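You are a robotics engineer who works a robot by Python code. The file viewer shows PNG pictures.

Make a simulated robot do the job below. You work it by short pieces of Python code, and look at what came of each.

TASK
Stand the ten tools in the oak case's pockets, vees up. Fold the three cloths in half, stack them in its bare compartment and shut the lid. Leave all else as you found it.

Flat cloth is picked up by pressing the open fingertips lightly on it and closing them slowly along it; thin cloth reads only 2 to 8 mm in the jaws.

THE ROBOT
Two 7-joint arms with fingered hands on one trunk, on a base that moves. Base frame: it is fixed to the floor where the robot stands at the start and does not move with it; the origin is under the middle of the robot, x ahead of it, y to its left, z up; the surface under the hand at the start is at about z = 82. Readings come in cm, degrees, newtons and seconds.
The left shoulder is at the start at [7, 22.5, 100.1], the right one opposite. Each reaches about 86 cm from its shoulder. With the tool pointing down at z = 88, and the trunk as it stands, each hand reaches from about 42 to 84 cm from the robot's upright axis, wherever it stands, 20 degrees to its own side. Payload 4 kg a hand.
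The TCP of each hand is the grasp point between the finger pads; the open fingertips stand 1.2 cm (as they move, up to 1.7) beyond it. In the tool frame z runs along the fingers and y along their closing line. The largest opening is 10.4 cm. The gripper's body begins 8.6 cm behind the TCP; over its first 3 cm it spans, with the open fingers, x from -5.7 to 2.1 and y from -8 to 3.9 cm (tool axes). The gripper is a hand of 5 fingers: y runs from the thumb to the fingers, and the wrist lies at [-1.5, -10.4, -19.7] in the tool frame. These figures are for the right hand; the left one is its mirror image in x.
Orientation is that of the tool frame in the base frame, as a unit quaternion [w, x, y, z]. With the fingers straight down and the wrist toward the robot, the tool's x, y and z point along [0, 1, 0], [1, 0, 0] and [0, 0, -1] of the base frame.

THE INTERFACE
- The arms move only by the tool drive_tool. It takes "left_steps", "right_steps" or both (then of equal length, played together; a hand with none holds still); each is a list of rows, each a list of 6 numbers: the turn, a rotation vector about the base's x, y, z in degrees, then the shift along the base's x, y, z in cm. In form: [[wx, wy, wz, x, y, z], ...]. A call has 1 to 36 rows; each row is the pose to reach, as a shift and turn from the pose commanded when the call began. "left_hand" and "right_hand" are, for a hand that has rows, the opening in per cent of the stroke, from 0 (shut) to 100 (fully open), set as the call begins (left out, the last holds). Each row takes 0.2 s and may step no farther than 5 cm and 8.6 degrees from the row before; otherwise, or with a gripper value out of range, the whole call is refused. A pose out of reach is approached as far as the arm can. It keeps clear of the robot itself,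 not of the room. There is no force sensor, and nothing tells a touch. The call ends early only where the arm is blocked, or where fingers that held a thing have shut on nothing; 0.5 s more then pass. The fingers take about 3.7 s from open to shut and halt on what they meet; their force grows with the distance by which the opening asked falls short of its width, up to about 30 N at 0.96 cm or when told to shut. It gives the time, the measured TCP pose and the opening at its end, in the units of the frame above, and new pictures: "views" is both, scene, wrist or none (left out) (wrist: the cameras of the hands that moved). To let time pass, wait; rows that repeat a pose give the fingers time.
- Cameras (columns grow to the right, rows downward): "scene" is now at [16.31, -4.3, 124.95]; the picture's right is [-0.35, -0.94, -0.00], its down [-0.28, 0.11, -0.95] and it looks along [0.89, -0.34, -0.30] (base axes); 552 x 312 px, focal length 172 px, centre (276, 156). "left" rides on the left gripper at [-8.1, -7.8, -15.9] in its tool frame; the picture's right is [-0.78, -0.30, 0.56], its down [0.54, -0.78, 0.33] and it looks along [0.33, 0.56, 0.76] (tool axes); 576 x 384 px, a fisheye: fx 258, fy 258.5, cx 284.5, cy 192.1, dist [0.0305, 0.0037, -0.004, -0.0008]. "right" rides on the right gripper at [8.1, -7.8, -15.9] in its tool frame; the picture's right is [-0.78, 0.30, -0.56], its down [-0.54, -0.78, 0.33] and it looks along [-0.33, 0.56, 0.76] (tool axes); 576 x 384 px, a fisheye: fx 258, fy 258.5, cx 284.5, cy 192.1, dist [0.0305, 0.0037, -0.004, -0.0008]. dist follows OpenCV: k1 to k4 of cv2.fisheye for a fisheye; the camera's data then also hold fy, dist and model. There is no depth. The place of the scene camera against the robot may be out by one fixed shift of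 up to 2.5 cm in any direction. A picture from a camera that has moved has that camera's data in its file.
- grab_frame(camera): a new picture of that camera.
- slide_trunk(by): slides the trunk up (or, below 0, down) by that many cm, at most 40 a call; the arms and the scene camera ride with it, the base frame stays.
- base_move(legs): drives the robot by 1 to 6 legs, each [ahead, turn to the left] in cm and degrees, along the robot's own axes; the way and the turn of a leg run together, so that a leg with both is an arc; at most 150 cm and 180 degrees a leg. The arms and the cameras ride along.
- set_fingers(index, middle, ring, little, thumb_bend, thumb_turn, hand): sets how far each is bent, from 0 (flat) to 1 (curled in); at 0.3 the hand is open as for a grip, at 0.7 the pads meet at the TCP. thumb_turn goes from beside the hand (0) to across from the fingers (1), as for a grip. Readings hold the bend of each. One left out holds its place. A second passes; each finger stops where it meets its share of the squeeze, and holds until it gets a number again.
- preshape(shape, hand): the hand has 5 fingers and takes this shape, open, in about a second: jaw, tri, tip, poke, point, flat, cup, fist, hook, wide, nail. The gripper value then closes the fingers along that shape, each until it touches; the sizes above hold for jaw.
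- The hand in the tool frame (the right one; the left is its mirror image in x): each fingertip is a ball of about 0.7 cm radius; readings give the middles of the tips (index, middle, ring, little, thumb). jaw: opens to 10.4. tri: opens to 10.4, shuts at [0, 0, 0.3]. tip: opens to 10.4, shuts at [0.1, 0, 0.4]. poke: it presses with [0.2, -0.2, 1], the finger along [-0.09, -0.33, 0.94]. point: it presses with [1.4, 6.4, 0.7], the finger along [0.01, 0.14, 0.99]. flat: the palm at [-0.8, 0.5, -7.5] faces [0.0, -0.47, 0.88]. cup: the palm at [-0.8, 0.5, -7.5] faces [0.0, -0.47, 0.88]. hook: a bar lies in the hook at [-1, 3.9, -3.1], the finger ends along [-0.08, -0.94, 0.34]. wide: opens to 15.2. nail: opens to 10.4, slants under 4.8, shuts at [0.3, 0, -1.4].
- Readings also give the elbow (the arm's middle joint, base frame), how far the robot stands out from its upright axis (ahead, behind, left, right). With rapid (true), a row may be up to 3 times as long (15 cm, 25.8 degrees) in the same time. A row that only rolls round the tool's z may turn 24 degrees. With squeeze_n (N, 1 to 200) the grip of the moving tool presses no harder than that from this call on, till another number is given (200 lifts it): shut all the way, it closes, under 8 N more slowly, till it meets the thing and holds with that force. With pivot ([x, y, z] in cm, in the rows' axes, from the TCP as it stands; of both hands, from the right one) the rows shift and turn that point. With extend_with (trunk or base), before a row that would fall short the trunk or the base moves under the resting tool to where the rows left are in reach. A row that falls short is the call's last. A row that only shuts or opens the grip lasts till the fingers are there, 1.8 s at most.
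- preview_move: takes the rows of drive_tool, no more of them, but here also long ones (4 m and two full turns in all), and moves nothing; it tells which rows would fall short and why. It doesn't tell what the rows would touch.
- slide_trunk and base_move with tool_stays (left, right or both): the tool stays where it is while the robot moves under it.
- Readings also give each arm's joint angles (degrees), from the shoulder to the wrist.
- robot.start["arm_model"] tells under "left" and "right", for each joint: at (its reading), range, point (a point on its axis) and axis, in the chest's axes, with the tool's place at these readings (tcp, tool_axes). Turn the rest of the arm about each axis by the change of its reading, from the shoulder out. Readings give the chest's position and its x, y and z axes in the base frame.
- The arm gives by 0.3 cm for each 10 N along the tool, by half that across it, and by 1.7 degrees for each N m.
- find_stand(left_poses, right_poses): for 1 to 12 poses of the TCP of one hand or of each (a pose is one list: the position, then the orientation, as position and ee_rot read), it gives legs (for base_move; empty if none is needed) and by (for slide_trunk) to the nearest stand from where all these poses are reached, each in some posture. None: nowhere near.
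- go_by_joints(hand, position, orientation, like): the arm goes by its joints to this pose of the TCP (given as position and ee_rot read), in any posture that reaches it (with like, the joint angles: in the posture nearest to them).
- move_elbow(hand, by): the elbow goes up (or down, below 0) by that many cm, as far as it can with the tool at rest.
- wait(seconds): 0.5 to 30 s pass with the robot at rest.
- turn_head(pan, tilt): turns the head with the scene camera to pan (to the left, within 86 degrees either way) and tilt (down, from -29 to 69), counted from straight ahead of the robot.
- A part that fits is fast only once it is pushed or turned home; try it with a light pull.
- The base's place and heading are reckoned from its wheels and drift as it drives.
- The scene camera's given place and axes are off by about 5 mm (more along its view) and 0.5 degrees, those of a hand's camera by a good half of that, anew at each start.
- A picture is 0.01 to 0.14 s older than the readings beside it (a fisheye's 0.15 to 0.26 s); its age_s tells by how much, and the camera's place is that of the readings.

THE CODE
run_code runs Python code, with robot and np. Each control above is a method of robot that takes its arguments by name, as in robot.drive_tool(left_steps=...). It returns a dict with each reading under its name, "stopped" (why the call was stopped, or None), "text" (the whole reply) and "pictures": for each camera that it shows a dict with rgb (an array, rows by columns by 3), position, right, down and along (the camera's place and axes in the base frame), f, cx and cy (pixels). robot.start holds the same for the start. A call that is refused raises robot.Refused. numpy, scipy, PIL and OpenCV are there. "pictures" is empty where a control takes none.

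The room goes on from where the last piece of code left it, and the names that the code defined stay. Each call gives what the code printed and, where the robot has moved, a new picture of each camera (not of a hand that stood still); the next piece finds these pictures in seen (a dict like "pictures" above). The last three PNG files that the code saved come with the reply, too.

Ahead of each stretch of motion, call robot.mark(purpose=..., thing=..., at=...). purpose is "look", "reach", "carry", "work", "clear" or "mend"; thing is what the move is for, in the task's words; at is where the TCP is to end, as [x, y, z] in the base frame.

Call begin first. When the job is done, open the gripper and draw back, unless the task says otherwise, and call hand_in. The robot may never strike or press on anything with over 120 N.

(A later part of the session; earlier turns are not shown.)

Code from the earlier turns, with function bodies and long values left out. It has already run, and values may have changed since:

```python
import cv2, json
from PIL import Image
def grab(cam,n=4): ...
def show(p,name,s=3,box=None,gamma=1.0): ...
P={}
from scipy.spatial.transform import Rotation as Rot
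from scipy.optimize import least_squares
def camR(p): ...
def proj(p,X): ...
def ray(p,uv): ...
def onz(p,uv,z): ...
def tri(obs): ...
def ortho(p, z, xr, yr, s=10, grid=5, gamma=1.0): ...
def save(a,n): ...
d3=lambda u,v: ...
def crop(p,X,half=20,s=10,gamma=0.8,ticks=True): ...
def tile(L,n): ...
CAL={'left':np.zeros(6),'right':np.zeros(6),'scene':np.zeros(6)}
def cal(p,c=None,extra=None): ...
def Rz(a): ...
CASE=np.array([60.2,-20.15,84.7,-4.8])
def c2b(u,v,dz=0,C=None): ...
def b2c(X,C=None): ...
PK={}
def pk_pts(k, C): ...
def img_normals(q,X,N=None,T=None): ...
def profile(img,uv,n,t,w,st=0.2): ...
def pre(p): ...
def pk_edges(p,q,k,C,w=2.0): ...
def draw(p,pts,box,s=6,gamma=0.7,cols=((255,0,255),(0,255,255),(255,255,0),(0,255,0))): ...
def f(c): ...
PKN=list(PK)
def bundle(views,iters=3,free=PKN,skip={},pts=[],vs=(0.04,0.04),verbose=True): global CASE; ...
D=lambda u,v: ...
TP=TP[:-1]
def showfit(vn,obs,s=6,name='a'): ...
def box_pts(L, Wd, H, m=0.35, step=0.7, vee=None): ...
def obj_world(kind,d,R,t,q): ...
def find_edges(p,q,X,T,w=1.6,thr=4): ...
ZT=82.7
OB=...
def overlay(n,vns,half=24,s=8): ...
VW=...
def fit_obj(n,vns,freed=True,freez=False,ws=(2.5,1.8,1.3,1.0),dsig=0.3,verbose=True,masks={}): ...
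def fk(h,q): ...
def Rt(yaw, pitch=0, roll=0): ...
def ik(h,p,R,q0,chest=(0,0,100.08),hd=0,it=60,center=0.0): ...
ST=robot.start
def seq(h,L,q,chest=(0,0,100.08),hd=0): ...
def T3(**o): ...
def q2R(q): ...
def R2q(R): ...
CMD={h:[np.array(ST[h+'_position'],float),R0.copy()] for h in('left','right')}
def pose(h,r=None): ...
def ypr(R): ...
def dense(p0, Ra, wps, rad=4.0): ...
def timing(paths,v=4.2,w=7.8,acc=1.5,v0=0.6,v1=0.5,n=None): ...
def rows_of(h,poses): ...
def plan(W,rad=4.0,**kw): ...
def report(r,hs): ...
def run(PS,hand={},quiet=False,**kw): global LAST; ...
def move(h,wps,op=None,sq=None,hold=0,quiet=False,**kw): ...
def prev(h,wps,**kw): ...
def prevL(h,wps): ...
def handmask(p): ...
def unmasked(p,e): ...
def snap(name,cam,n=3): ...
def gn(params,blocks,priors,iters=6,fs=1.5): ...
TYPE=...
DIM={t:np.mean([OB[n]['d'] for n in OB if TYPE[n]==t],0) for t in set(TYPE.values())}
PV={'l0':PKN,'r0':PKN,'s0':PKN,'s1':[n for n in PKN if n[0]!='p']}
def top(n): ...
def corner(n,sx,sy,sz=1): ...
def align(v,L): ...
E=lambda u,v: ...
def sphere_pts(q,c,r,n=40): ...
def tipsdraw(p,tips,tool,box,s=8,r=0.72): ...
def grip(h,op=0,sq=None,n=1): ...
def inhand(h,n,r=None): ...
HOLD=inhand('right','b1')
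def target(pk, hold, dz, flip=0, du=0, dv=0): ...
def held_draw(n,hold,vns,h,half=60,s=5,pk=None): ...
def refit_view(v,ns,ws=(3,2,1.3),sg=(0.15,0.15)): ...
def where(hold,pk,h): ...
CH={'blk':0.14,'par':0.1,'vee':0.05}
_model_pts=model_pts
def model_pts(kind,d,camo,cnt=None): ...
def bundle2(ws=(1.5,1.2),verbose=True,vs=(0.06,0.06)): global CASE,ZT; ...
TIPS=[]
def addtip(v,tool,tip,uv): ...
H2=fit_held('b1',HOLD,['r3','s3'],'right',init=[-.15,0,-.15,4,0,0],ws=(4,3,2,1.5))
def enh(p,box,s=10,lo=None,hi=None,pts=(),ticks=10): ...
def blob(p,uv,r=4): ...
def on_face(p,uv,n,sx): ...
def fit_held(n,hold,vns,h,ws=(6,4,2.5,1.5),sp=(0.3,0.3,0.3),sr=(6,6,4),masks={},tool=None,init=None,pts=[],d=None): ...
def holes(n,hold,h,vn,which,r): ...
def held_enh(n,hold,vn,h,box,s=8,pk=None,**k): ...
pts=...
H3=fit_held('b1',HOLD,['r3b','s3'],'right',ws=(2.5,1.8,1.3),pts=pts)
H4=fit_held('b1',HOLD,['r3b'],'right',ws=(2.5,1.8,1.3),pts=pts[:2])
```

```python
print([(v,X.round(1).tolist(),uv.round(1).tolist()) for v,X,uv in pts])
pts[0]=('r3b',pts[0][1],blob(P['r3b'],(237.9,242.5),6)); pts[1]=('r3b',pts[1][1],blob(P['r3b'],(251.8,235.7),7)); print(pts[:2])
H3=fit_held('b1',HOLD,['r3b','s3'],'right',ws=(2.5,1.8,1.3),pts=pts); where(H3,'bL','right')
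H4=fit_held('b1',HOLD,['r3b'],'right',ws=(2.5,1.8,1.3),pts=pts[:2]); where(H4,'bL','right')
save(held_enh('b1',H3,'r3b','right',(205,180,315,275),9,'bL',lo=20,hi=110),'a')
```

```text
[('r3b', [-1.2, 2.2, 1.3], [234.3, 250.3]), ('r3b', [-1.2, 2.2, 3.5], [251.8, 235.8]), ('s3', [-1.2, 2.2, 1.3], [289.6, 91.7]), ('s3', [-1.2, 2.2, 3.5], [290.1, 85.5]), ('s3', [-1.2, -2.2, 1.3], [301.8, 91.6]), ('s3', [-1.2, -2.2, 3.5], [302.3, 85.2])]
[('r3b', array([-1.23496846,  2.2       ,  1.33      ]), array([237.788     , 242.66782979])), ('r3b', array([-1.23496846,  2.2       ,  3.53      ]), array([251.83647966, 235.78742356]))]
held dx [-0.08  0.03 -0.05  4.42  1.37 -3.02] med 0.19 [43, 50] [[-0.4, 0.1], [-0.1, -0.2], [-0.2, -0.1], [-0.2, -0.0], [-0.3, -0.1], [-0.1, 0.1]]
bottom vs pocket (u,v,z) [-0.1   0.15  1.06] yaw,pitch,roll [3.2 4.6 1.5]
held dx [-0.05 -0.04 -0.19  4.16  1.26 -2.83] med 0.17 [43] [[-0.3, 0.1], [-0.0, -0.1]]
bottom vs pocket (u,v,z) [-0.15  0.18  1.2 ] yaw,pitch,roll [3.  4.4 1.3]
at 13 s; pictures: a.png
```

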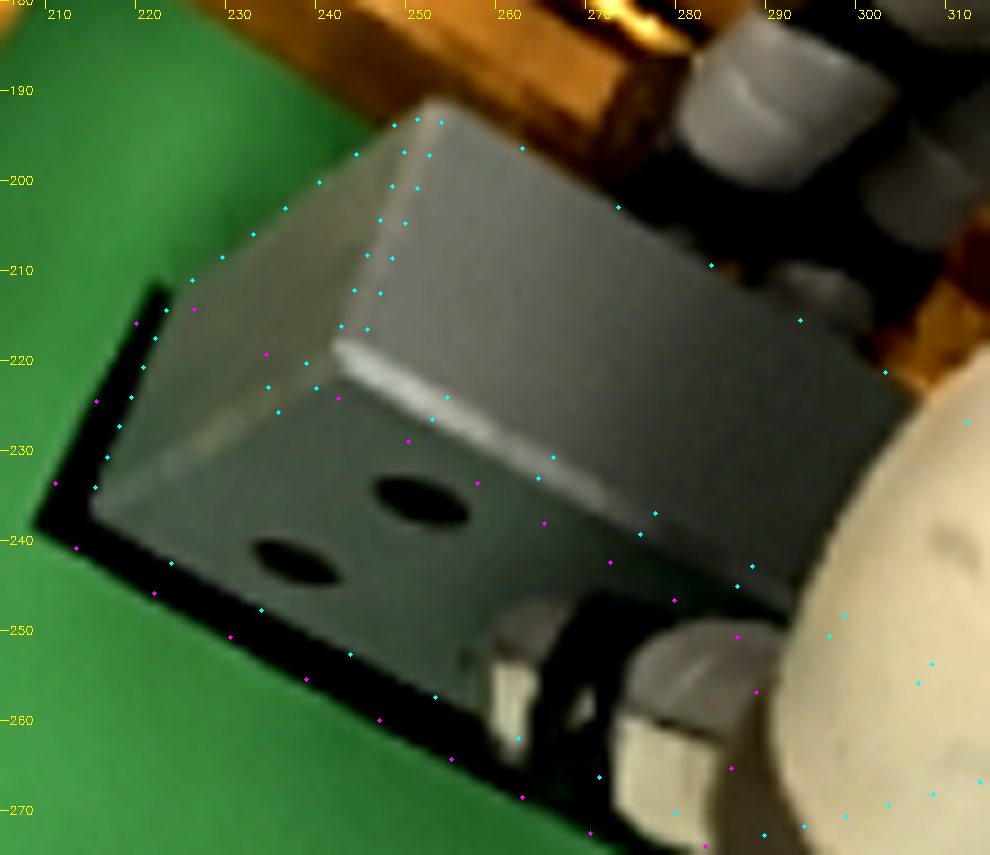

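```python
def comp(h,pR):
    # add the arm's standing error so that the measured pose lands on the target
    pm,Rm=pose(h); pc,Rc=CMD[h]; return pR[0]+(pc-pm), pR[1]@Rm.T@Rc
def avg_hold(*Hs): return np.mean([h[0] for h in Hs],0),Rot.from_matrix([h[1] for h in Hs]).mean().as_matrix()
HOLD=avg_hold(H3,H4)
a=comp('right',target('bL',HOLD,0.5)); b=comp('right',target('bL',HOLD,-0.8))
r=move('right',[a,b],v=0.7,w=2.0,rad=0.2); print(r['right_fingertips'])
snap('r4','right',4); refit_view('r4',['vL','vR','cyl','bR','jL']); where(HOLD,'bL','right')
save(held_enh('b1',HOLD,'r4','right',(195,175,315,275),9,'bL',lo=20,hi=110),'a')
```

```text
right t 14.6 pos [ 74.33 -15.44  88.25] err [-0.03  0.    0.93] ypr [-7.8  5.  -1. ] open 1.53 q [ 114.   19. -124.   65.   85.  -52.   60.] elb [36.5, -31.6, 112.0]
[[0.69, 1.64, 0.38], [-0.89, 1.46, 0.49], [-2.49, -0.5, -6.49], [-3.69, -0.57, -7.08], [0.29, -1.74, 0.35]]
r4 extra [-0.04  0.1  -0.03  0.    0.01  0.03] n 67 med 0.28
bottom vs pocket (u,v,z) [0.05 0.02 0.09] yaw,pitch,roll [-0.2 -0.8  0.3]
at 15 s; pictures: scene, right, a.png
```

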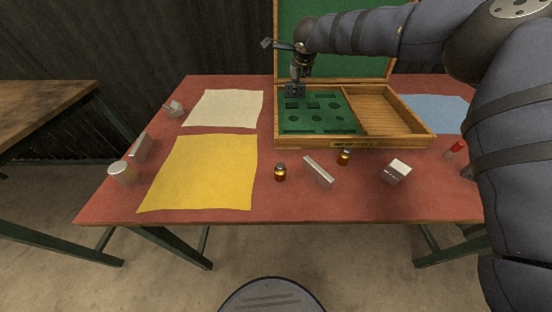

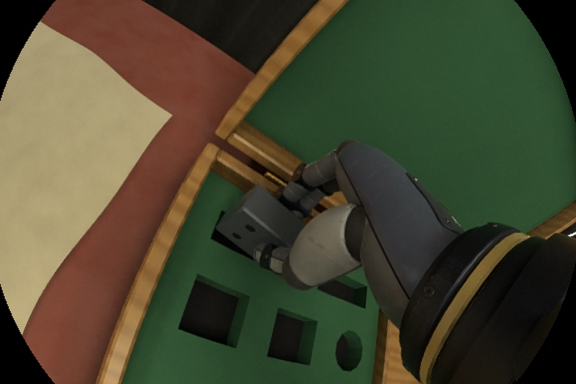

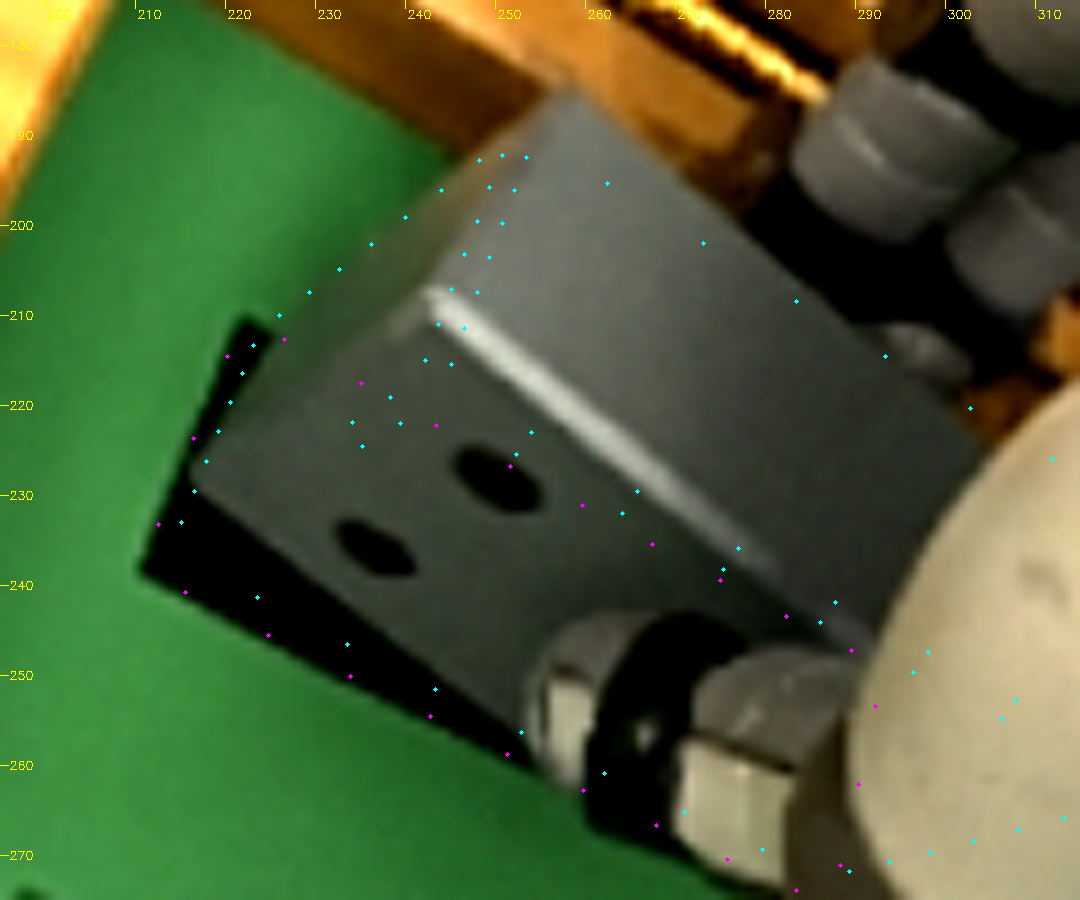

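```python
snap('s4','scene',4); refit_view('s4',['vL','vR','cyl','bR','jL','jR','red'],ws=(2,1.3))
hx=-OB['b1']['d'][0]/2
pts=[('r4',np.array([hx,2.2,1.33]),blob(P['r4'],(236.5,235.8),6)),('r4',np.array([hx,2.2,3.53]),blob(P['r4'],(250.3,228.3),7))]
H5=fit_held('b1',HOLD,['r4','s4'],'right',ws=(4,2.5,1.8,1.3),pts=pts,sr=(8,8,15),init=[0,0,0,0,0,10]); where(H5,'bL','right')
save(np.hstack([held_enh('b1',H5,'r4','right',(195,175,315,275),7,'bL',lo=20,hi=110),held_enh('b1',H5,'s4','right',(272,65,322,115),14,'bL',lo=20,hi=160)]),'a')
```

```text
s4 extra [-0.02  0.09 -0.08  0.03  0.02 -0.02] n 144 med 0.21
held dx [ 0.04 -0.06 -0.12  0.37 -1.52 10.35] med 0.25 [39, 40] [[-0.3, 0.1], [-0.0, -0.3]]
bottom vs pocket (u,v,z) [-0.04  0.03  0.2 ] yaw,pitch,roll [-10.6  -0.6  -0.4]
at 15 s; pictures: a.png
```

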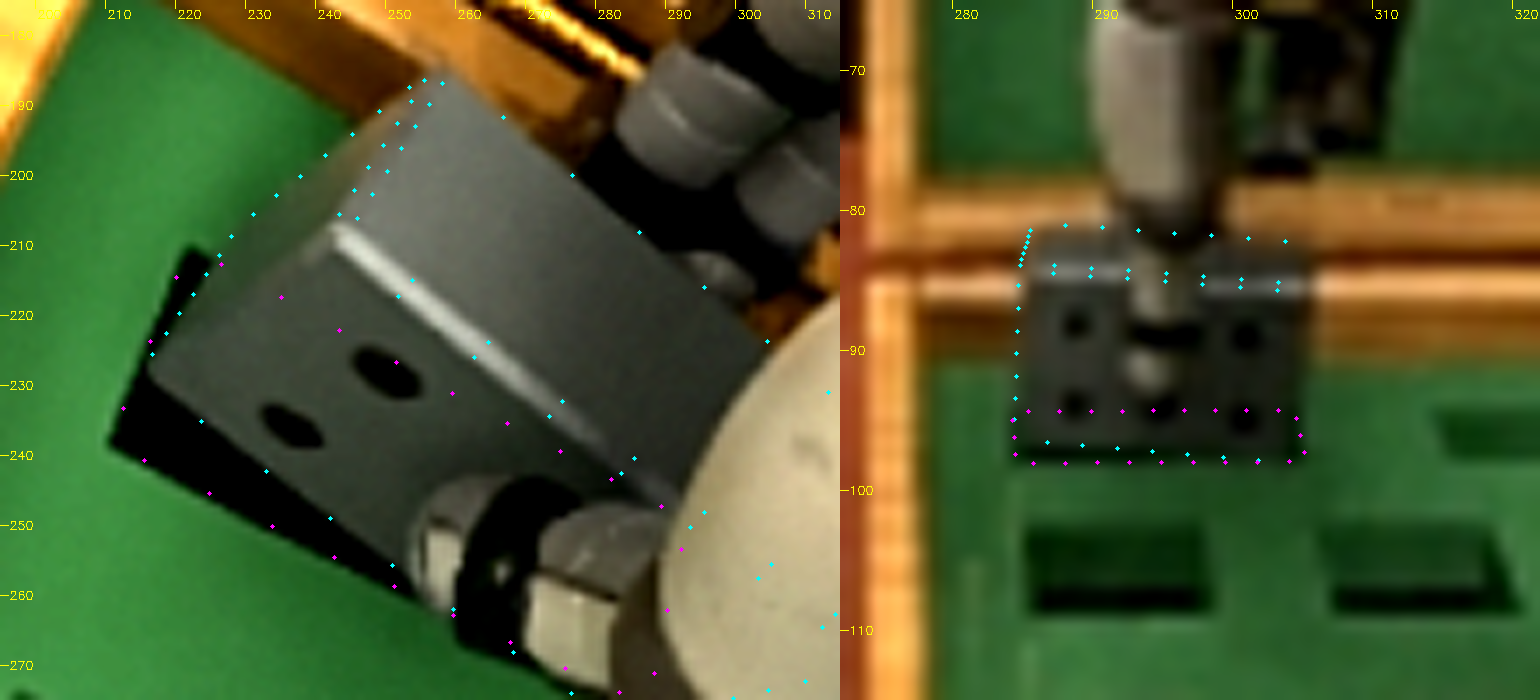

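```python
robot.mark(purpose='mend',thing='first drilled block',at=target('bL',H5,-1.8)[0].round(1).tolist())
HOLD=H5
a=target('bL',HOLD,0.55); p0,Ra=CMD['right']
r=move('right',[(np.r_[p0[:2],a[0][2]],Ra),a],v=1.2,w=4,rad=0.3,op=0,sq=14); print(r['right_fingertips'],r['right_bend'])
snap('r5','right',4); snap('s5','scene',4); refit_view('r5',['vL','vR','cyl','bR','jL']); P['s5']['extra']=P['s4']['extra'].copy()
H6=fit_held('b1',HOLD,['r5','s5'],'right',ws=(6,4,2.5,1.8,1.3),sr=(8,8,10)); where(H6,'bL','right')
save(held_enh('b1',H6,'r5','right',(195,175,315,275),7,'bL',lo=20,hi=110),'a')
```

```text
right t 15.9 pos [ 74.41 -15.53  88.62] err [ 0.01 -0.05  0.02] ypr [ 2.4  4.4 -0.5] open 1.79 q [ 112.   22. -119.   65.   89.  -49.   45.] elb [36.2, -33.5, 111.1]
[[0.93, 1.71, 0.43], [-0.82, 1.55, 0.41], [-2.49, -0.5, -6.49], [-3.69, -0.57, -7.08], [-0.09, -1.87, 0.28]] [0.63, 0.63, 1.0, 1.0, 0.62, 1.0]
r5 extra [0.01 0.08 0.02 0.01 0.12 0.01] n 76 med 0.34
held dx [  0.07  -0.02   0.21  -1.63   6.51 -10.34] med 0.44 [36, 63] []
bottom vs pocket (u,v,z) [0.02 0.33 0.37] yaw,pitch,roll [10.4 -1.3  5.8]
at 16 s; pictures: scene, right, a.png
```

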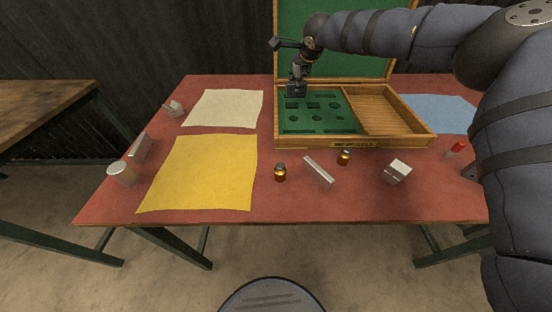

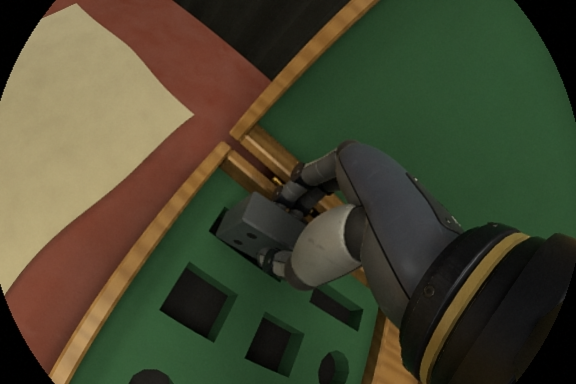

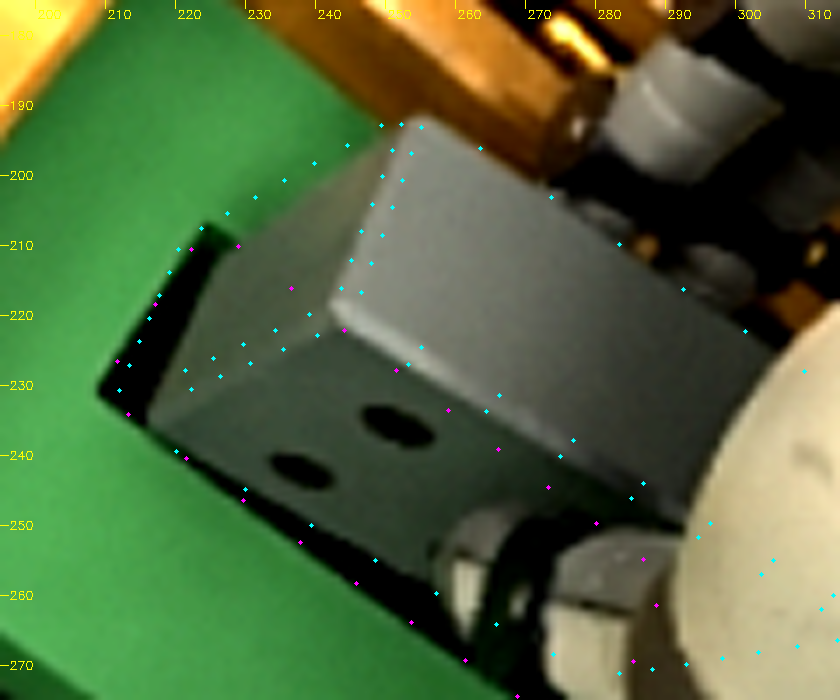

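```python
def hole_pts(n,v,uv1,uv2): 
    hx=-OB[n]['d'][0]/2; return [(v,np.array([hx,2.2,1.33]),blob(P[v],uv1,6)),(v,np.array([hx,2.2,3.53]),blob(P[v],uv2,7))]
pts=hole_pts('b1','r5',(238,242.3),(251.8,235.8))
H6=fit_held('b1',H3,['r5'],'right',ws=(2.5,1.8,1.3),pts=pts); where(H6,'bL','right')
refit_view('s5',['vL','vR','cyl','bR','jL','jR','red'],ws=(2,1.3))
pts+=holes('b1',H6,'right','s5',[(2.2,1.33),(2.2,3.53),(-2.2,1.33),(-2.2,3.53)],2.0)
H7=fit_held('b1',H3,['r5','s5'],'right',ws=(2.5,1.8,1.3),pts=pts); where(H7,'bL','right')
# how well does the slot's own visible outline match the model in the close views?
for v in['r3b','r4','r5']:
    p=P[v]; q=cal(p); X,N=pk_pts(PK['bL'],CASE); e,nn,ok=pk_edges(p,q,PK['bL'],CASE,2.0); ok&=unmasked(p,e)
    print(v,[(b2c(x)[:2]-PK['bL'][:2]).round(1).tolist()+[float(np.round(((ee-proj(q,x))@n_),1))] for x,ee,n_,k in zip(X,e,nn,ok) if k])
save(np.hstack([held_enh('b1',H7,'r5','right',(195,175,315,275),7,'bL',lo=20,hi=110),held_enh('b1',H7,'s5','right',(272,65,322,115),14,'bL',lo=20,hi=160)]),'a')
```

```text
held dx [-0.1  -0.21 -0.2  -1.45 -0.27  2.09] med 0.21 [38] [[-0.3, -0.1], [0.0, -0.1]]
bottom vs pocket (u,v,z) [ 0.02 -0.17  0.57] yaw,pitch,roll [ 8.1 -1.6  0.7]
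s5 extra [-0.08  0.09 -0.11  0.    0.03  0.02] n 144 med 0.2
held dx [-0.14 -0.13 -0.03 -1.17 -0.09  1.92] med 0.19 [39, 65] [[-0.4, -0.1], [-0.0, -0.1], [-0.2, -0.1], [-0.0, -0.1], [0.1, -0.1], [0.0, 0.0]]
bottom vs pocket (u,v,z) [ 0.09 -0.19  0.41] yaw,pitch,roll [ 8.3 -1.3  0.9]
r3b [[-1.4, -0.9, -0.2], [-1.4, 0.0, -0.5], [-1.4, 0.9, -0.5], [-1.4, 1.7, -0.5], [-1.4, 2.6, -0.6], [-1.4, 3.4, -0.4], [-0.9, 3.9, -0.3], [0.0, 3.9, -0.3], [0.9, 3.9, -0.3]]
r4 [[-1.4, 0.0, -0.5], [-1.4, 0.9, -0.5], [-1.4, 1.7, -0.8], [-1.4, 2.6, -0.6], [-1.4, 3.4, -0.6], [1.4, 3.4, -0.4], [-0.9, 3.9, -0.2], [0.0, 3.9, -0.4], [0.9, 3.9, -0.4]]
r5 [[-1.4, -0.9, -0.4], [-1.4, 0.0, -0.4], [-1.4, 0.9, -0.3], [-1.4, 1.7, -0.4], [-1.4, 2.6, -0.8], [-1.4, 3.4, -0.5], [1.4, 3.4, -0.5], [-0.9, 3.9, -0.4], [0.0, 3.9, -0.2], [0.9, 3.9, -0.3]]
at 16 s; pictures: a.png
```

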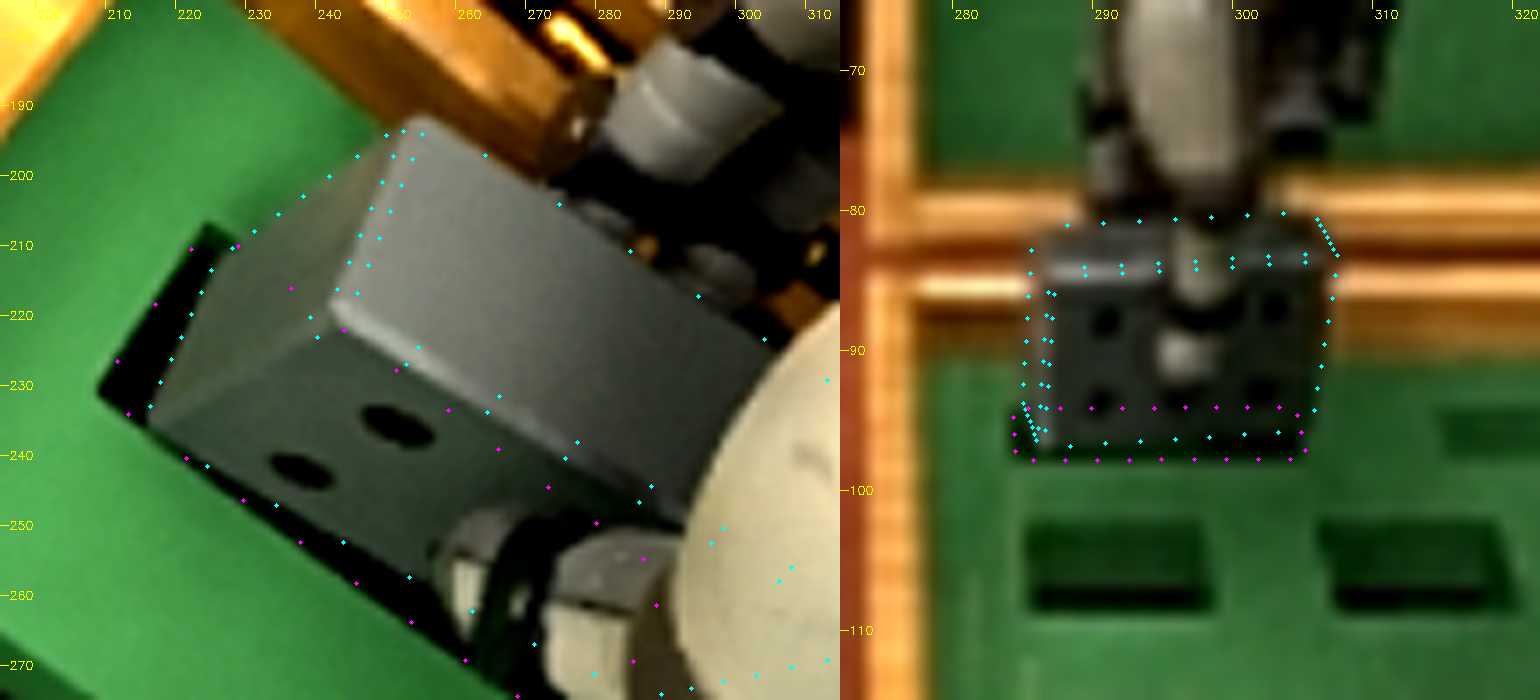

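```python
def tgt(pk,hold,dz,roll=0,pitch=0,du=0,dv=0,flip=0):
    th,Rh=hold; R=Rz(CASE[3])@Rot.from_euler('xy',[roll,pitch],degrees=True).as_matrix()@Rz(flip)@Rh.T
    return c2b(PK[pk][0]+du,PK[pk][1]+dv,dz)-R@th,R
HOLD=avg_hold(H6,H7,H7)
W=[comp('right',tgt('bL',HOLD,0.95,-8,dv=-0.2)),comp('right',tgt('bL',HOLD,0.0,-8,dv=-0.2))]
r=move('right',W,v=0.6,w=3.5,rad=0.1); print(r['right_fingertips'])
snap('r6','right',4); snap('s6','scene',4); refit_view('r6',['vL','vR','cyl','bR','jL']); refit_view('s6',['vL','vR','cyl','bR','jL','jR','red'],ws=(2,1.3))
where(HOLD,'bL','right')
pts=holes('b1',HOLD,'right','r6',[(2.2,1.33),(2.2,3.53)],5.5)
H8=fit_held('b1',HOLD,['r6','s6'],'right',ws=(2.5,1.8,1.3),pts=pts); where(H8,'bL','right')
save(held_enh('b1',H8,'r6','right',(195,175,315,275),7,'bL',lo=20,hi=110),'a')
```

```text
right t 17.5 pos [ 74.46 -15.14  88.3 ] err [-0.01 -0.13  0.23] ypr [-4.8  3.2 -9.4] open 1.83 q [ 113.   14. -123.   60.   85.  -58.   52.] elb [37.2, -29.1, 111.7]
[[0.93, 1.71, 0.43], [-0.82, 1.55, 0.41], [-2.49, -0.5, -6.49], [-3.69, -0.57, -7.08], [0.02, -1.84, 0.25]]
r6 extra [-0.05  0.02 -0.08  0.02 -0.04  0.03] n 69 med 0.24
s6 extra [-0.07  0.09 -0.09  0.02  0.02  0.  ] n 144 med 0.18
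bottom vs pocket (u,v,z) [-0.01 -0.29  0.21] yaw,pitch,roll [ 0.6  0.  -8.1]
held dx [ 0.1  -0.   -0.06  0.51  8.55  1.58] med 0.29 [51, 40] [[-0.8, -0.0], [-0.1, -0.3]]
bottom vs pocket (u,v,z) [-0.04  0.31  0.19] yaw,pitch,roll [-0.6  0.2  0.6]
at 18 s; pictures: scene, right, a.png
```

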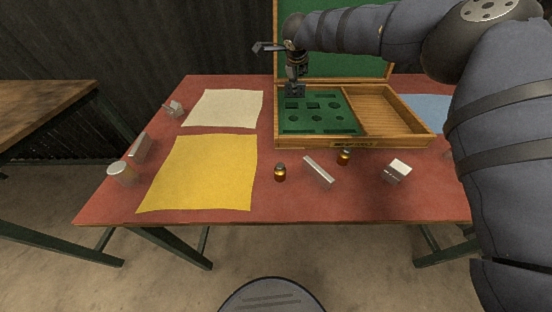

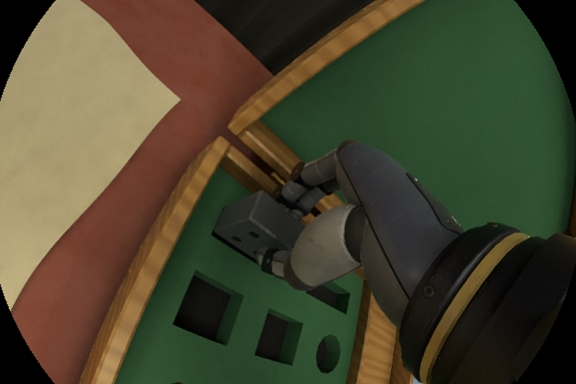

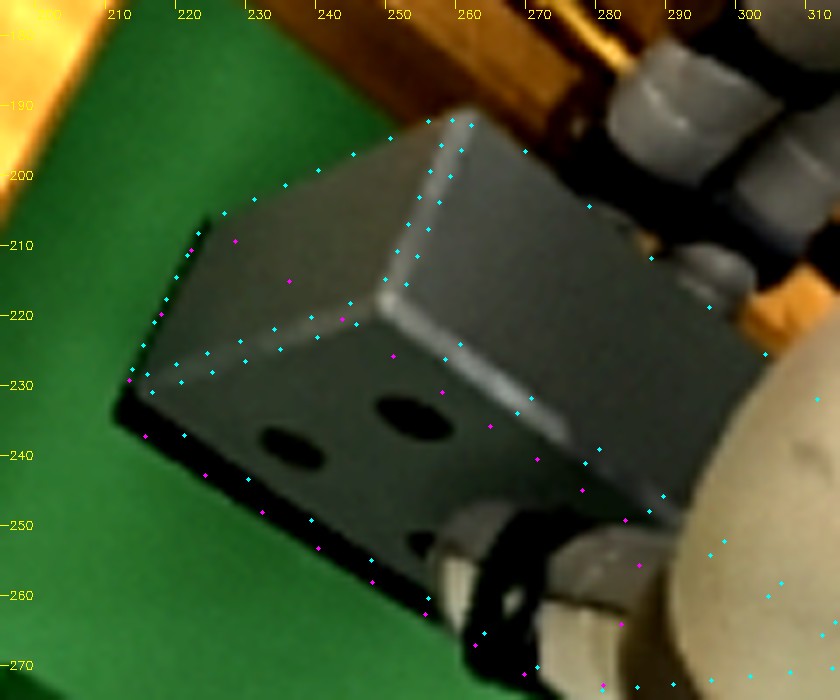

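```python
snap('l6','left',4)
def fit_abs(n,pk,x0,vns,pts=[],fix={},ws=(2,1.5,1.2),d=None,freed=False,wt={},flip=0,masks={},prior=None):
    # x = u,v,dz,roll,pitch,yaw against the pocket
    o=OB[n]; d0=np.array(o['d'] if d is None else d); x=np.r_[x0,d0].astype(float); Q={v:cal(P[v]) for v in vns}; xi=x.copy()
    def ps(x): return Rz(CASE[3])@Rot.from_euler('xyz',x[3:6],degrees=True).as_matrix()@Rz(flip),c2b(PK[pk][0]+x[0],PK[pk][1]+x[1],x[2])
    for w in ws:
        obs=[]
        for v in vns:
            X,T,V=obj_world(o['kind'],x[6:],*ps(x),Q[v]); e,nn,ok=find_edges(P[v],Q[v],X,T,w,thr=2.5); ok&=V&unmasked(P[v],e)
            if v in masks: ok&=masks[v](X)
            obs.append((v,e,nn,ok))
        def f(x):
            R,t=ps(x)
            return np.concatenate([((proj(Q[v],obj_world(o['kind'],x[6:],R,t,Q[v])[0])-e)*nn).sum(1)[ok]/wt.get(v,0.7) for v,e,nn,ok in obs]+[(proj(Q[v],t+R@X)-uv)/0.25 for v,X,uv in pts]+[[(x[i]-a)/0.005 for i,a in fix.items()],(x[6:]-d0)/(0.1 if freed else 0.001),(x[:6]-xi[:6])/(prior if prior is not None else [1,1,1,10,10,10])])
        s=least_squares(f,x,loss='cauchy',f_scale=2); x=s.x
    R,t=ps(x); print('u,v,dz',x[:3].round(2),'r,p,y',x[3:6].round(1),'d',x[6:].round(2),'cost',round(s.cost,1),[np.round(proj(Q[v],t+R@X)-uv,1).tolist() for v,X,uv in pts]); return R,t
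def holes_abs(n,R,t,vn,which,r):
    q=cal(P[vn]); return [(vn,np.array([-OB[n]['d'][0]/2,y,z]),blob(P[vn],proj(q,t+R@np.array([-OB[n]['d'][0]/2,y,z])),r)) for y,z in which]
H4_=[(2.2,1.33),(2.2,3.53),(-2.2,1.33),(-2.2,3.53)]
for rv,sv,x0 in(('r4','s4',[-.04,.03,.2,-.4,-.6,-10.6]),('r6','s6',[-.04,.31,.19,.6,.2,-.6])):
    R,t=fit_abs('b1','bL',x0,[rv,sv])
    pts=holes_abs('b1',R,t,rv,H4_[:2],5.5)+holes_abs('b1',R,t,sv,H4_,2)
    fit_abs('b1','bL',x0,[rv,sv],pts); fit_abs('b1','bL',x0,[rv,sv],pts,freed=True); R,t=fit_abs('b1','bL',x0,[rv,sv],pts,fix={2:0},freed=True)
refit_view('l6',['vL','vR','cyl','jL','jR','red','pL','pR'],ws=(2,1.3))
save(np.hstack([held_enh('b1',H8,'l6','right',(400,140,490,230),8,'bL',lo=20,hi=130),held_enh('b1',H8,'s6','right',(272,65,317,110),16,'bL',lo=20,hi=160)]),'a')
```

```text
u,v,dz [ 0.06 -0.01 -0.05] r,p,y [ -0.2  -0.1 -10.9] d [2.47 7.43 4.87] cost 10.9 []
u,v,dz [ 0.06 -0.03  0.01] r,p,y [ -0.4  -0.4 -10. ] d [2.47 7.43 4.87] cost 14.5 [[-0.3, 0.1], [-0.1, -0.3], [-0.2, 0.0], [-0.0, 0.1], [-0.2, -0.1], [0.2, 0.1]]
u,v,dz [ 0.05 -0.06  0.02] r,p,y [ -0.4  -0.6 -10.9] d [2.51 7.51 4.92] cost 13.8 [[-0.1, 0.1], [0.1, -0.2], [-0.2, -0.0], [0.0, 0.1], [-0.2, -0.0], [0.3, 0.1]]
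u,v,dz [ 0.06 -0.06  0.  ] r,p,y [ -0.4  -0.6 -10.8] d [2.51 7.51 4.92] cost 13.8 [[-0.1, 0.1], [0.1, -0.2], [-0.2, 0.0], [0.1, 0.2], [-0.1, 0.0], [0.3, 0.2]]
u,v,dz [ 0.06  0.24 -0.07] r,p,y [ 1.1  0.9 -0.6] d [2.47 7.43 4.87] cost 12.2 []
u,v,dz [ 0.05  0.23 -0.03] r,p,y [ 0.9  0.8 -0.4] d [2.47 7.43 4.87] cost 20.4 [[-0.8, -0.1], [-0.2, -0.5], [-0.4, 0.0], [-0.1, 0.0], [-0.5, 0.2], [0.0, -0.0]]
u,v,dz [ 0.07  0.19 -0.02] r,p,y [ 0.7  0.3 -0.5] d [2.46 7.54 4.91] cost 18.8 [[-0.4, 0.1], [0.1, -0.1], [-0.3, 0.0], [0.0, 0.0], [-0.4, 0.1], [0.1, -0.0]]
u,v,dz [ 0.06  0.19 -0.  ] r,p,y [ 0.7  0.2 -0.5] d [2.46 7.54 4.91] cost 18.8 [[-0.4, 0.1], [0.1, -0.1], [-0.3, 0.0], [-0.0, 0.0], [-0.4, 0.1], [0.1, -0.1]]
l6 extra [-0.02 -0.06 -0.05 -0.06 -0.02 -0.01] n 60 med 0.3
at 18 s; pictures: a.png
```

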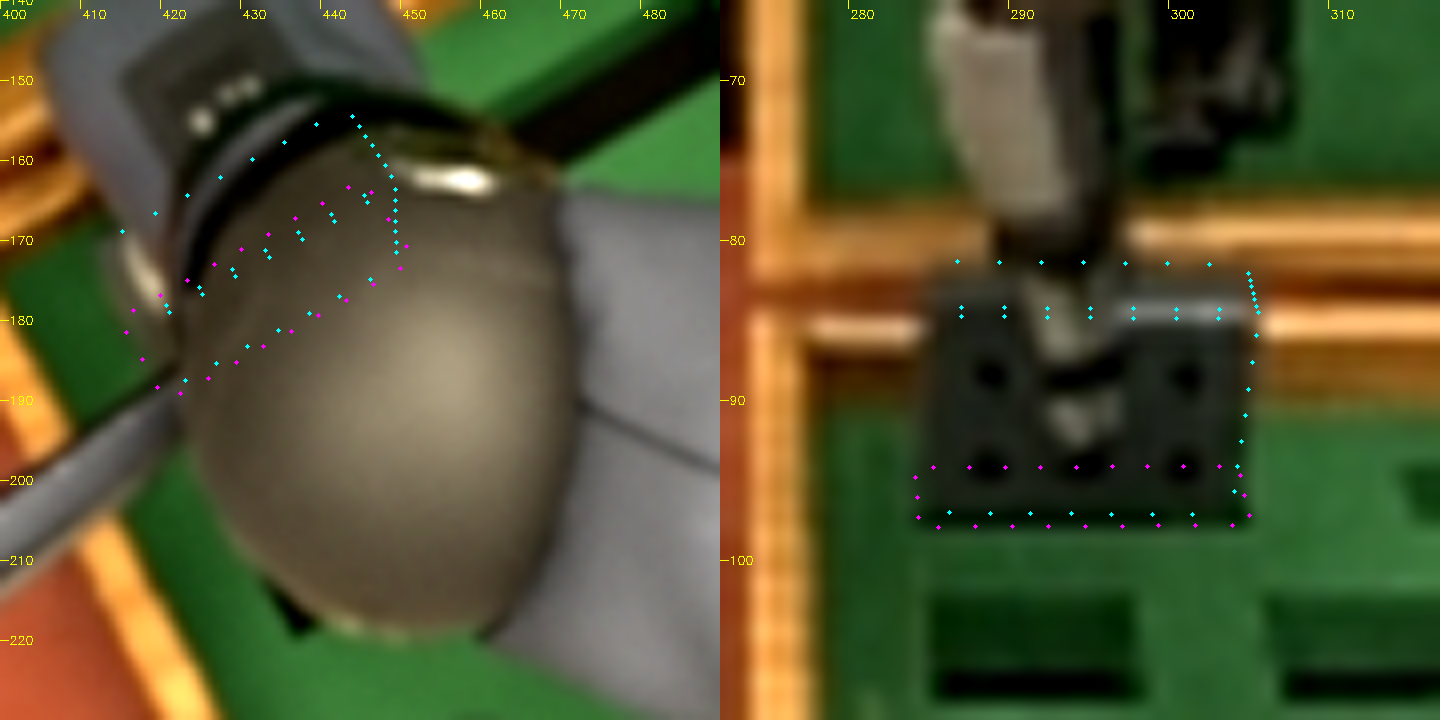

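```python
DIM['blk']=np.array([2.49,7.5,4.91]); OB['b1']['d']=list(DIM['blk']); OB['b2']['d']=list(DIM['blk'])
def to_hold(h,R,t):
    pt,Rt_=pose(h); return Rt_.T@(t-pt),Rt_.T@R
R,t=fit_abs('b1','bL',[.06,.2,0,.7,.3,-.5],['r6','s6'],pts)
HOLD=to_hold('right',R,t)
pm,Rm=pose('right')
W=[(pm+[0,0,0.2],CMD['right'][1]),tgt('bL',HOLD,0.2,du=-0.01),tgt('bL',HOLD,-0.45,du=-0.01)]
PS={'right':[W[0],W[1],W[1],tgt('bL',HOLD,-0.1,du=-0.01),W[2]]}
r=run(PS); print(r['right_fingertips']); where(HOLD,'bL','right')
def look_blk(n,pk,tag,skip=[]):
    rv,sv='r'+tag,'s'+tag; snap(rv,'right',4); snap(sv,'scene',4)
    refit_view(rv,[k for k in ['vL','vR','cyl','bR','jL'] if k not in skip]); refit_view(sv,[k for k in ['vL','vR','cyl','bR','jL','jR','red'] if k not in skip],ws=(2,1.3))
    pt,Rt_=pose('right'); t=pt+Rt_@HOLD[0]; R=Rt_@HOLD[1]
    x0=np.r_[b2c(t)-np.r_[PK[pk][:2],0],Rot.from_matrix(Rz(-CASE[3])@R).as_euler('xyz',degrees=True)]
    R,t=fit_abs(n,pk,x0,[rv,sv],ws=(4,3,2),prior=[.2,.2,.2,5,5,4])
    x0=np.r_[b2c(t)-np.r_[PK[pk][:2],0],Rot.from_matrix(Rz(-CASE[3])@R).as_euler('xyz',degrees=True)]
    pts=holes_abs(n,R,t,rv,H4_[:2],5.5)+holes_abs(n,R,t,sv,H4_,2)
    R,t=fit_abs(n,pk,x0,[rv,sv],pts); H=to_hold('right',R,t)
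    u,v=proj(cal(P[sv]),t+[0,0,2]).astype(int)
    save(np.hstack([held_enh(n,H,rv,'right',(195,175,315,275),7,pk,lo=20,hi=110),held_enh(n,H,sv,'right',(u-25,v-25,u+25,v+25),14,pk,lo=20,hi=160)]),'a'); return H
H=look_blk('b1','bL','7')
```

```text
u,v,dz [ 0.07  0.19 -0.03] r,p,y [ 0.7  0.4 -0.5] d [2.49 7.5  4.91] cost 16.8 [[-0.6, 0.0], [-0.1, -0.3], [-0.3, 0.0], [-0.0, 0.1], [-0.4, 0.2], [0.1, -0.0]]
right t 19.0 pos [ 74.35 -15.29  87.94] err [ 0.01 -0.01  0.06] ypr [-4.2  3.6 -9.9] open 1.83 q [ 114.   15. -124.   62.   85.  -57.   53.] elb [37.1, -29.3, 112.0]
[[0.93, 1.71, 0.43], [-0.82, 1.55, 0.41], [-2.49, -0.5, -6.49], [-3.69, -0.57, -7.08], [0.02, -1.84, 0.25]]
bottom vs pocket (u,v,z) [ 0.    0.   -0.39] yaw,pitch,roll [ 0.1 -0.   0.2]
r7 extra [-0.04  0.05 -0.06  0.01 -0.05 -0.01] n 69 med 0.22
s7 extra [-0.01  0.09 -0.09  0.04  0.02 -0.03] n 144 med 0.22
u,v,dz [-0.13 -0.04 -0.26] r,p,y [-3.3  0.3  0.1] d [2.49 7.5  4.91] cost 25.3 []
u,v,dz [-0.1  -0.09 -0.29] r,p,y [-3.6  0.4  0.2] d [2.49 7.5  4.91] cost 26.5 [[-1.1, -0.0], [-0.1, 0.0], [-0.4, -0.2], [0.0, -0.0], [-0.4, 0.0], [-0.2, 0.2]]
at 19 s; pictures: scene, right, a.png
```

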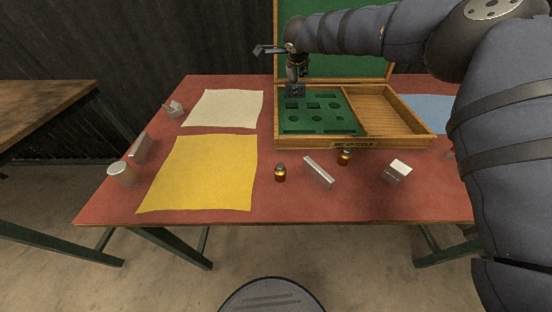

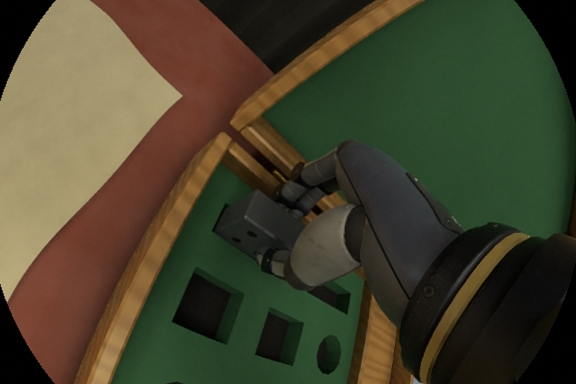

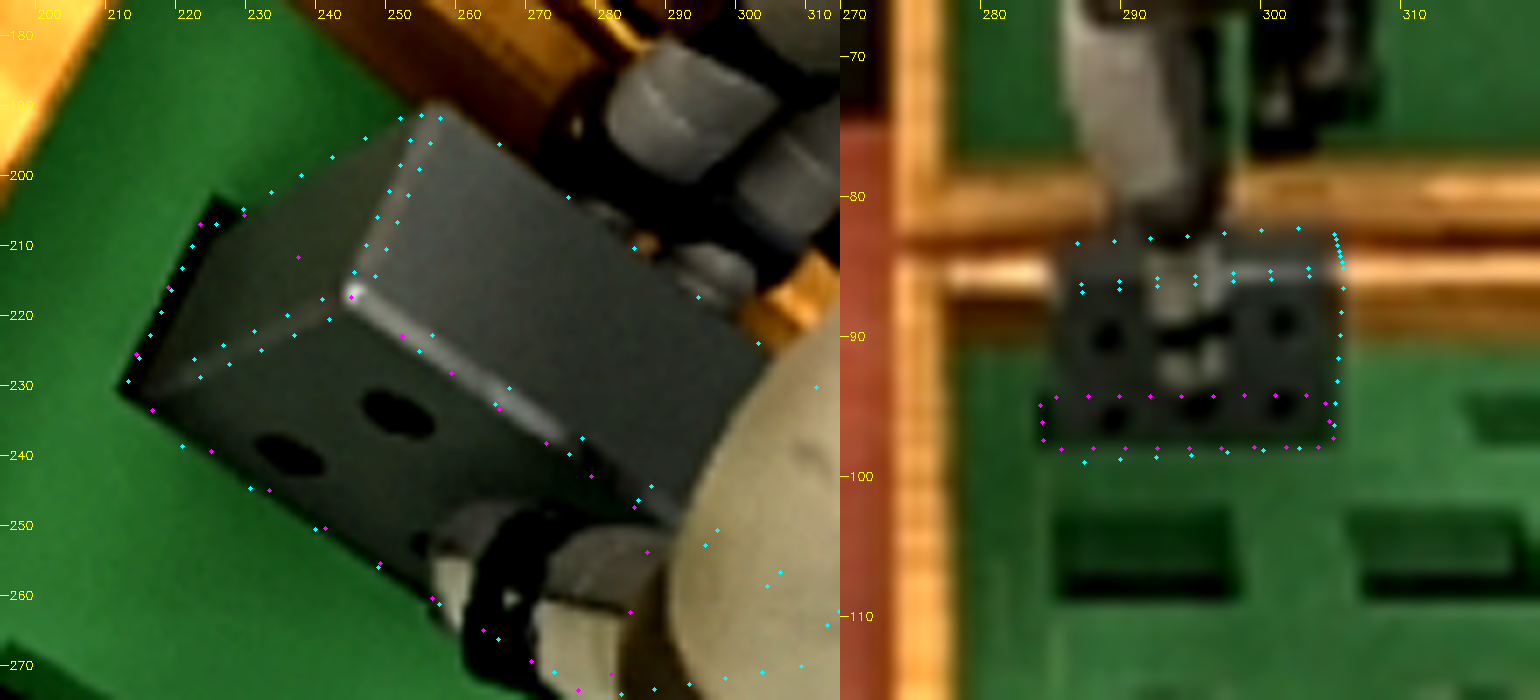

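```python
above=lambda X:X[:,2]>CASE[2]+0.1
pts=hole_pts('b1','r7',(236.3,240),(251.7,234))+holes_abs('b1',*[pose('right')[1]@H[1],pose('right')[0]+pose('right')[1]@H[0]],'s7',H4_,2)
R,t=fit_abs('b1','bL',[0,-0.2,-0.3,-4,0,0],['r7','s7'],pts,masks={'r7':above,'s7':above},ws=(2.5,1.5,1.2))
H=to_hold('right',R,t)
for sy in(1,-1):
    for sx in(1,-1): print(sx,sy,(b2c(t+R@np.array([sx*1.245,sy*3.75,0]))-np.r_[PK['bL'][:2],0]).round(2))
save(held_enh('b1',H,'r7','right',(195,175,315,275),7,'bL',lo=20,hi=110),'a')
```

```text
u,v,dz [-0.05 -0.25 -0.28] r,p,y [-5.2 -0.3 -0.8] d [2.49 7.5  4.91] cost 13.2 [[-0.1, -0.0], [0.1, -0.1], [-0.1, -0.1], [0.1, 0.1], [-0.1, -0.1], [-0.1, 0.1]]
1 1 [ 1.25  3.46 -0.61]
-1 1 [-1.24  3.5  -0.63]
1 -1 [ 1.14 -4.01  0.06]
-1 -1 [-1.35 -3.97  0.05]
at 19 s; pictures: a.png
```

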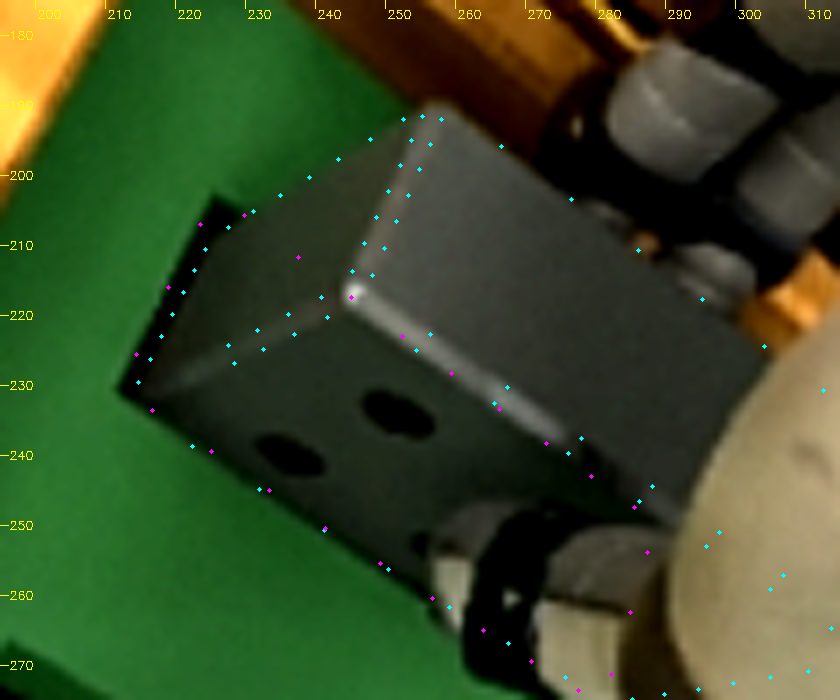

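```python
HOLD=H
robot.mark(purpose='carry',thing='first drilled block',at=tgt('bL',HOLD,-1.8)[0].round(1).tolist())
PS={'right':[tgt('bL',HOLD,-0.2,-5.2,dv=-0.1),tgt('bL',HOLD,-0.2,-5,dv=0.05),tgt('bL',HOLD,-0.45,-4,dv=0.05),tgt('bL',HOLD,-0.75,-2,dv=0.03),tgt('bL',HOLD,-1.05,0)]}
r=run(PS); where(HOLD,'bL','right')
if pose('right')[0][2]-CMD['right'][0][2]<0.15:
    r=move('right',[tgt('bL',HOLD,-1.85)],v=0.5); where(HOLD,'bL','right')
snap('r8','right',3); refit_view('r8',['vL','vR','cyl','bR','jL'])
save(held_enh('b1',HOLD,'r8','right',(195,175,315,275),7,'bL',lo=20,hi=110),'a')
```

```text
right t 20.5 pos [ 74.42 -15.35  87.27] err [ 0.02 -0.01  0.07] ypr [-3.7  3.2 -4.9] open 1.83 q [ 112.   18. -122.   63.   86.  -54.   53.] elb [36.9, -31.0, 111.3]
bottom vs pocket (u,v,z) [ 0.01 -0.02 -0.98] yaw,pitch,roll [-0.   0.2 -0.2]
right t 21.2 pos [ 74.44 -15.38  86.43] err [ 0.04 -0.04  0.03] ypr [-3.6  3.3 -4.8] open 1.83 q [ 112.   18. -123.   63.   85.  -53.   54.] elb [37.1, -31.0, 110.9]
bottom vs pocket (u,v,z) [ 0.03 -0.04 -1.82] yaw,pitch,roll [ 0.1  0.1 -0.1]
r8 extra [ 0.02  0.01 -0.15  0.   -0.04  0.03] n 70 med 0.24
at 21 s; pictures: scene, right, a.png
```

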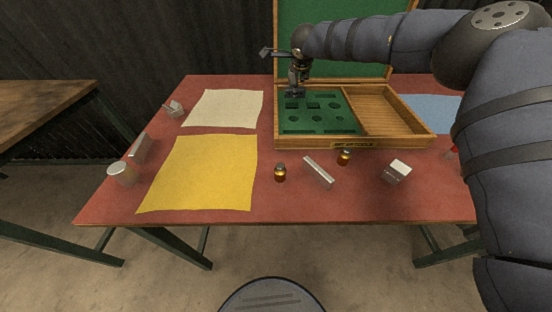

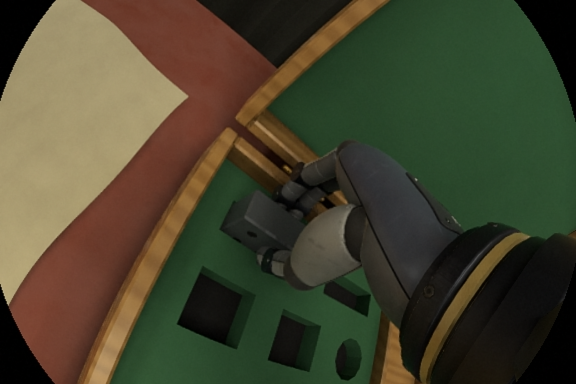

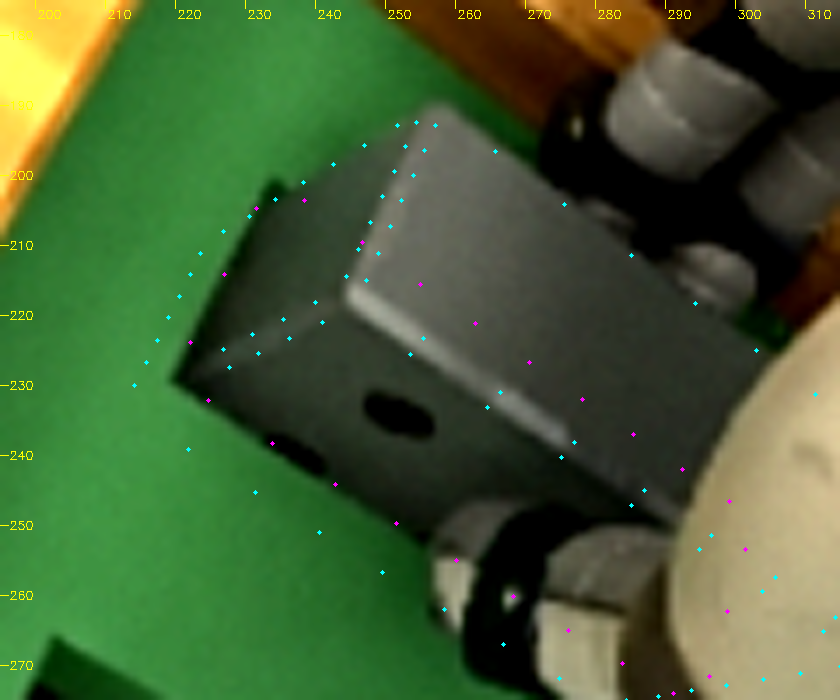

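```python
def blob_fix(): pass
robot.mark(purpose='clear',thing='first drilled block',at=(CMD['right'][0]+[0,0,8]).round(1).tolist())
r=grip('right',37); 
p0,Ra=CMD['right']; o=OB['b2']; g=np.r_[o['p'][:2],ZT+3.35]; R=Rt(o['p'][2])
robot.mark(purpose='reach',thing='second drilled block',at=g.round(1).tolist())
r=move('right',[(p0+[0,0,9],Ra),(g+[0,0,11],R),(g,R)],op=42,rad=5)
snap('r9','right',3)
save(tile(overlay('b2',['r9'],70,5),1),'a')
```

```text
right t 22.7 pos [ 74.25 -15.32  86.73] err [-0.15  0.02  0.33] ypr [-3.7  3.6 -4.9] open 3.84 q [ 112.   18. -123.   64.   85.  -53.   54.] elb [37.0, -31.1, 111.0]
right t 27.8 pos [ 34.61 -55.57  85.34] err [ 0.02 -0.01 -0.  ] ypr [-45.8  -0.2   0.1] open 4.24 q [ 138.  115. -112.  125.   56.  -96.   49.] elb [-0.8, -53.1, 90.4]
at 28 s; pictures: scene, right, a.png
```

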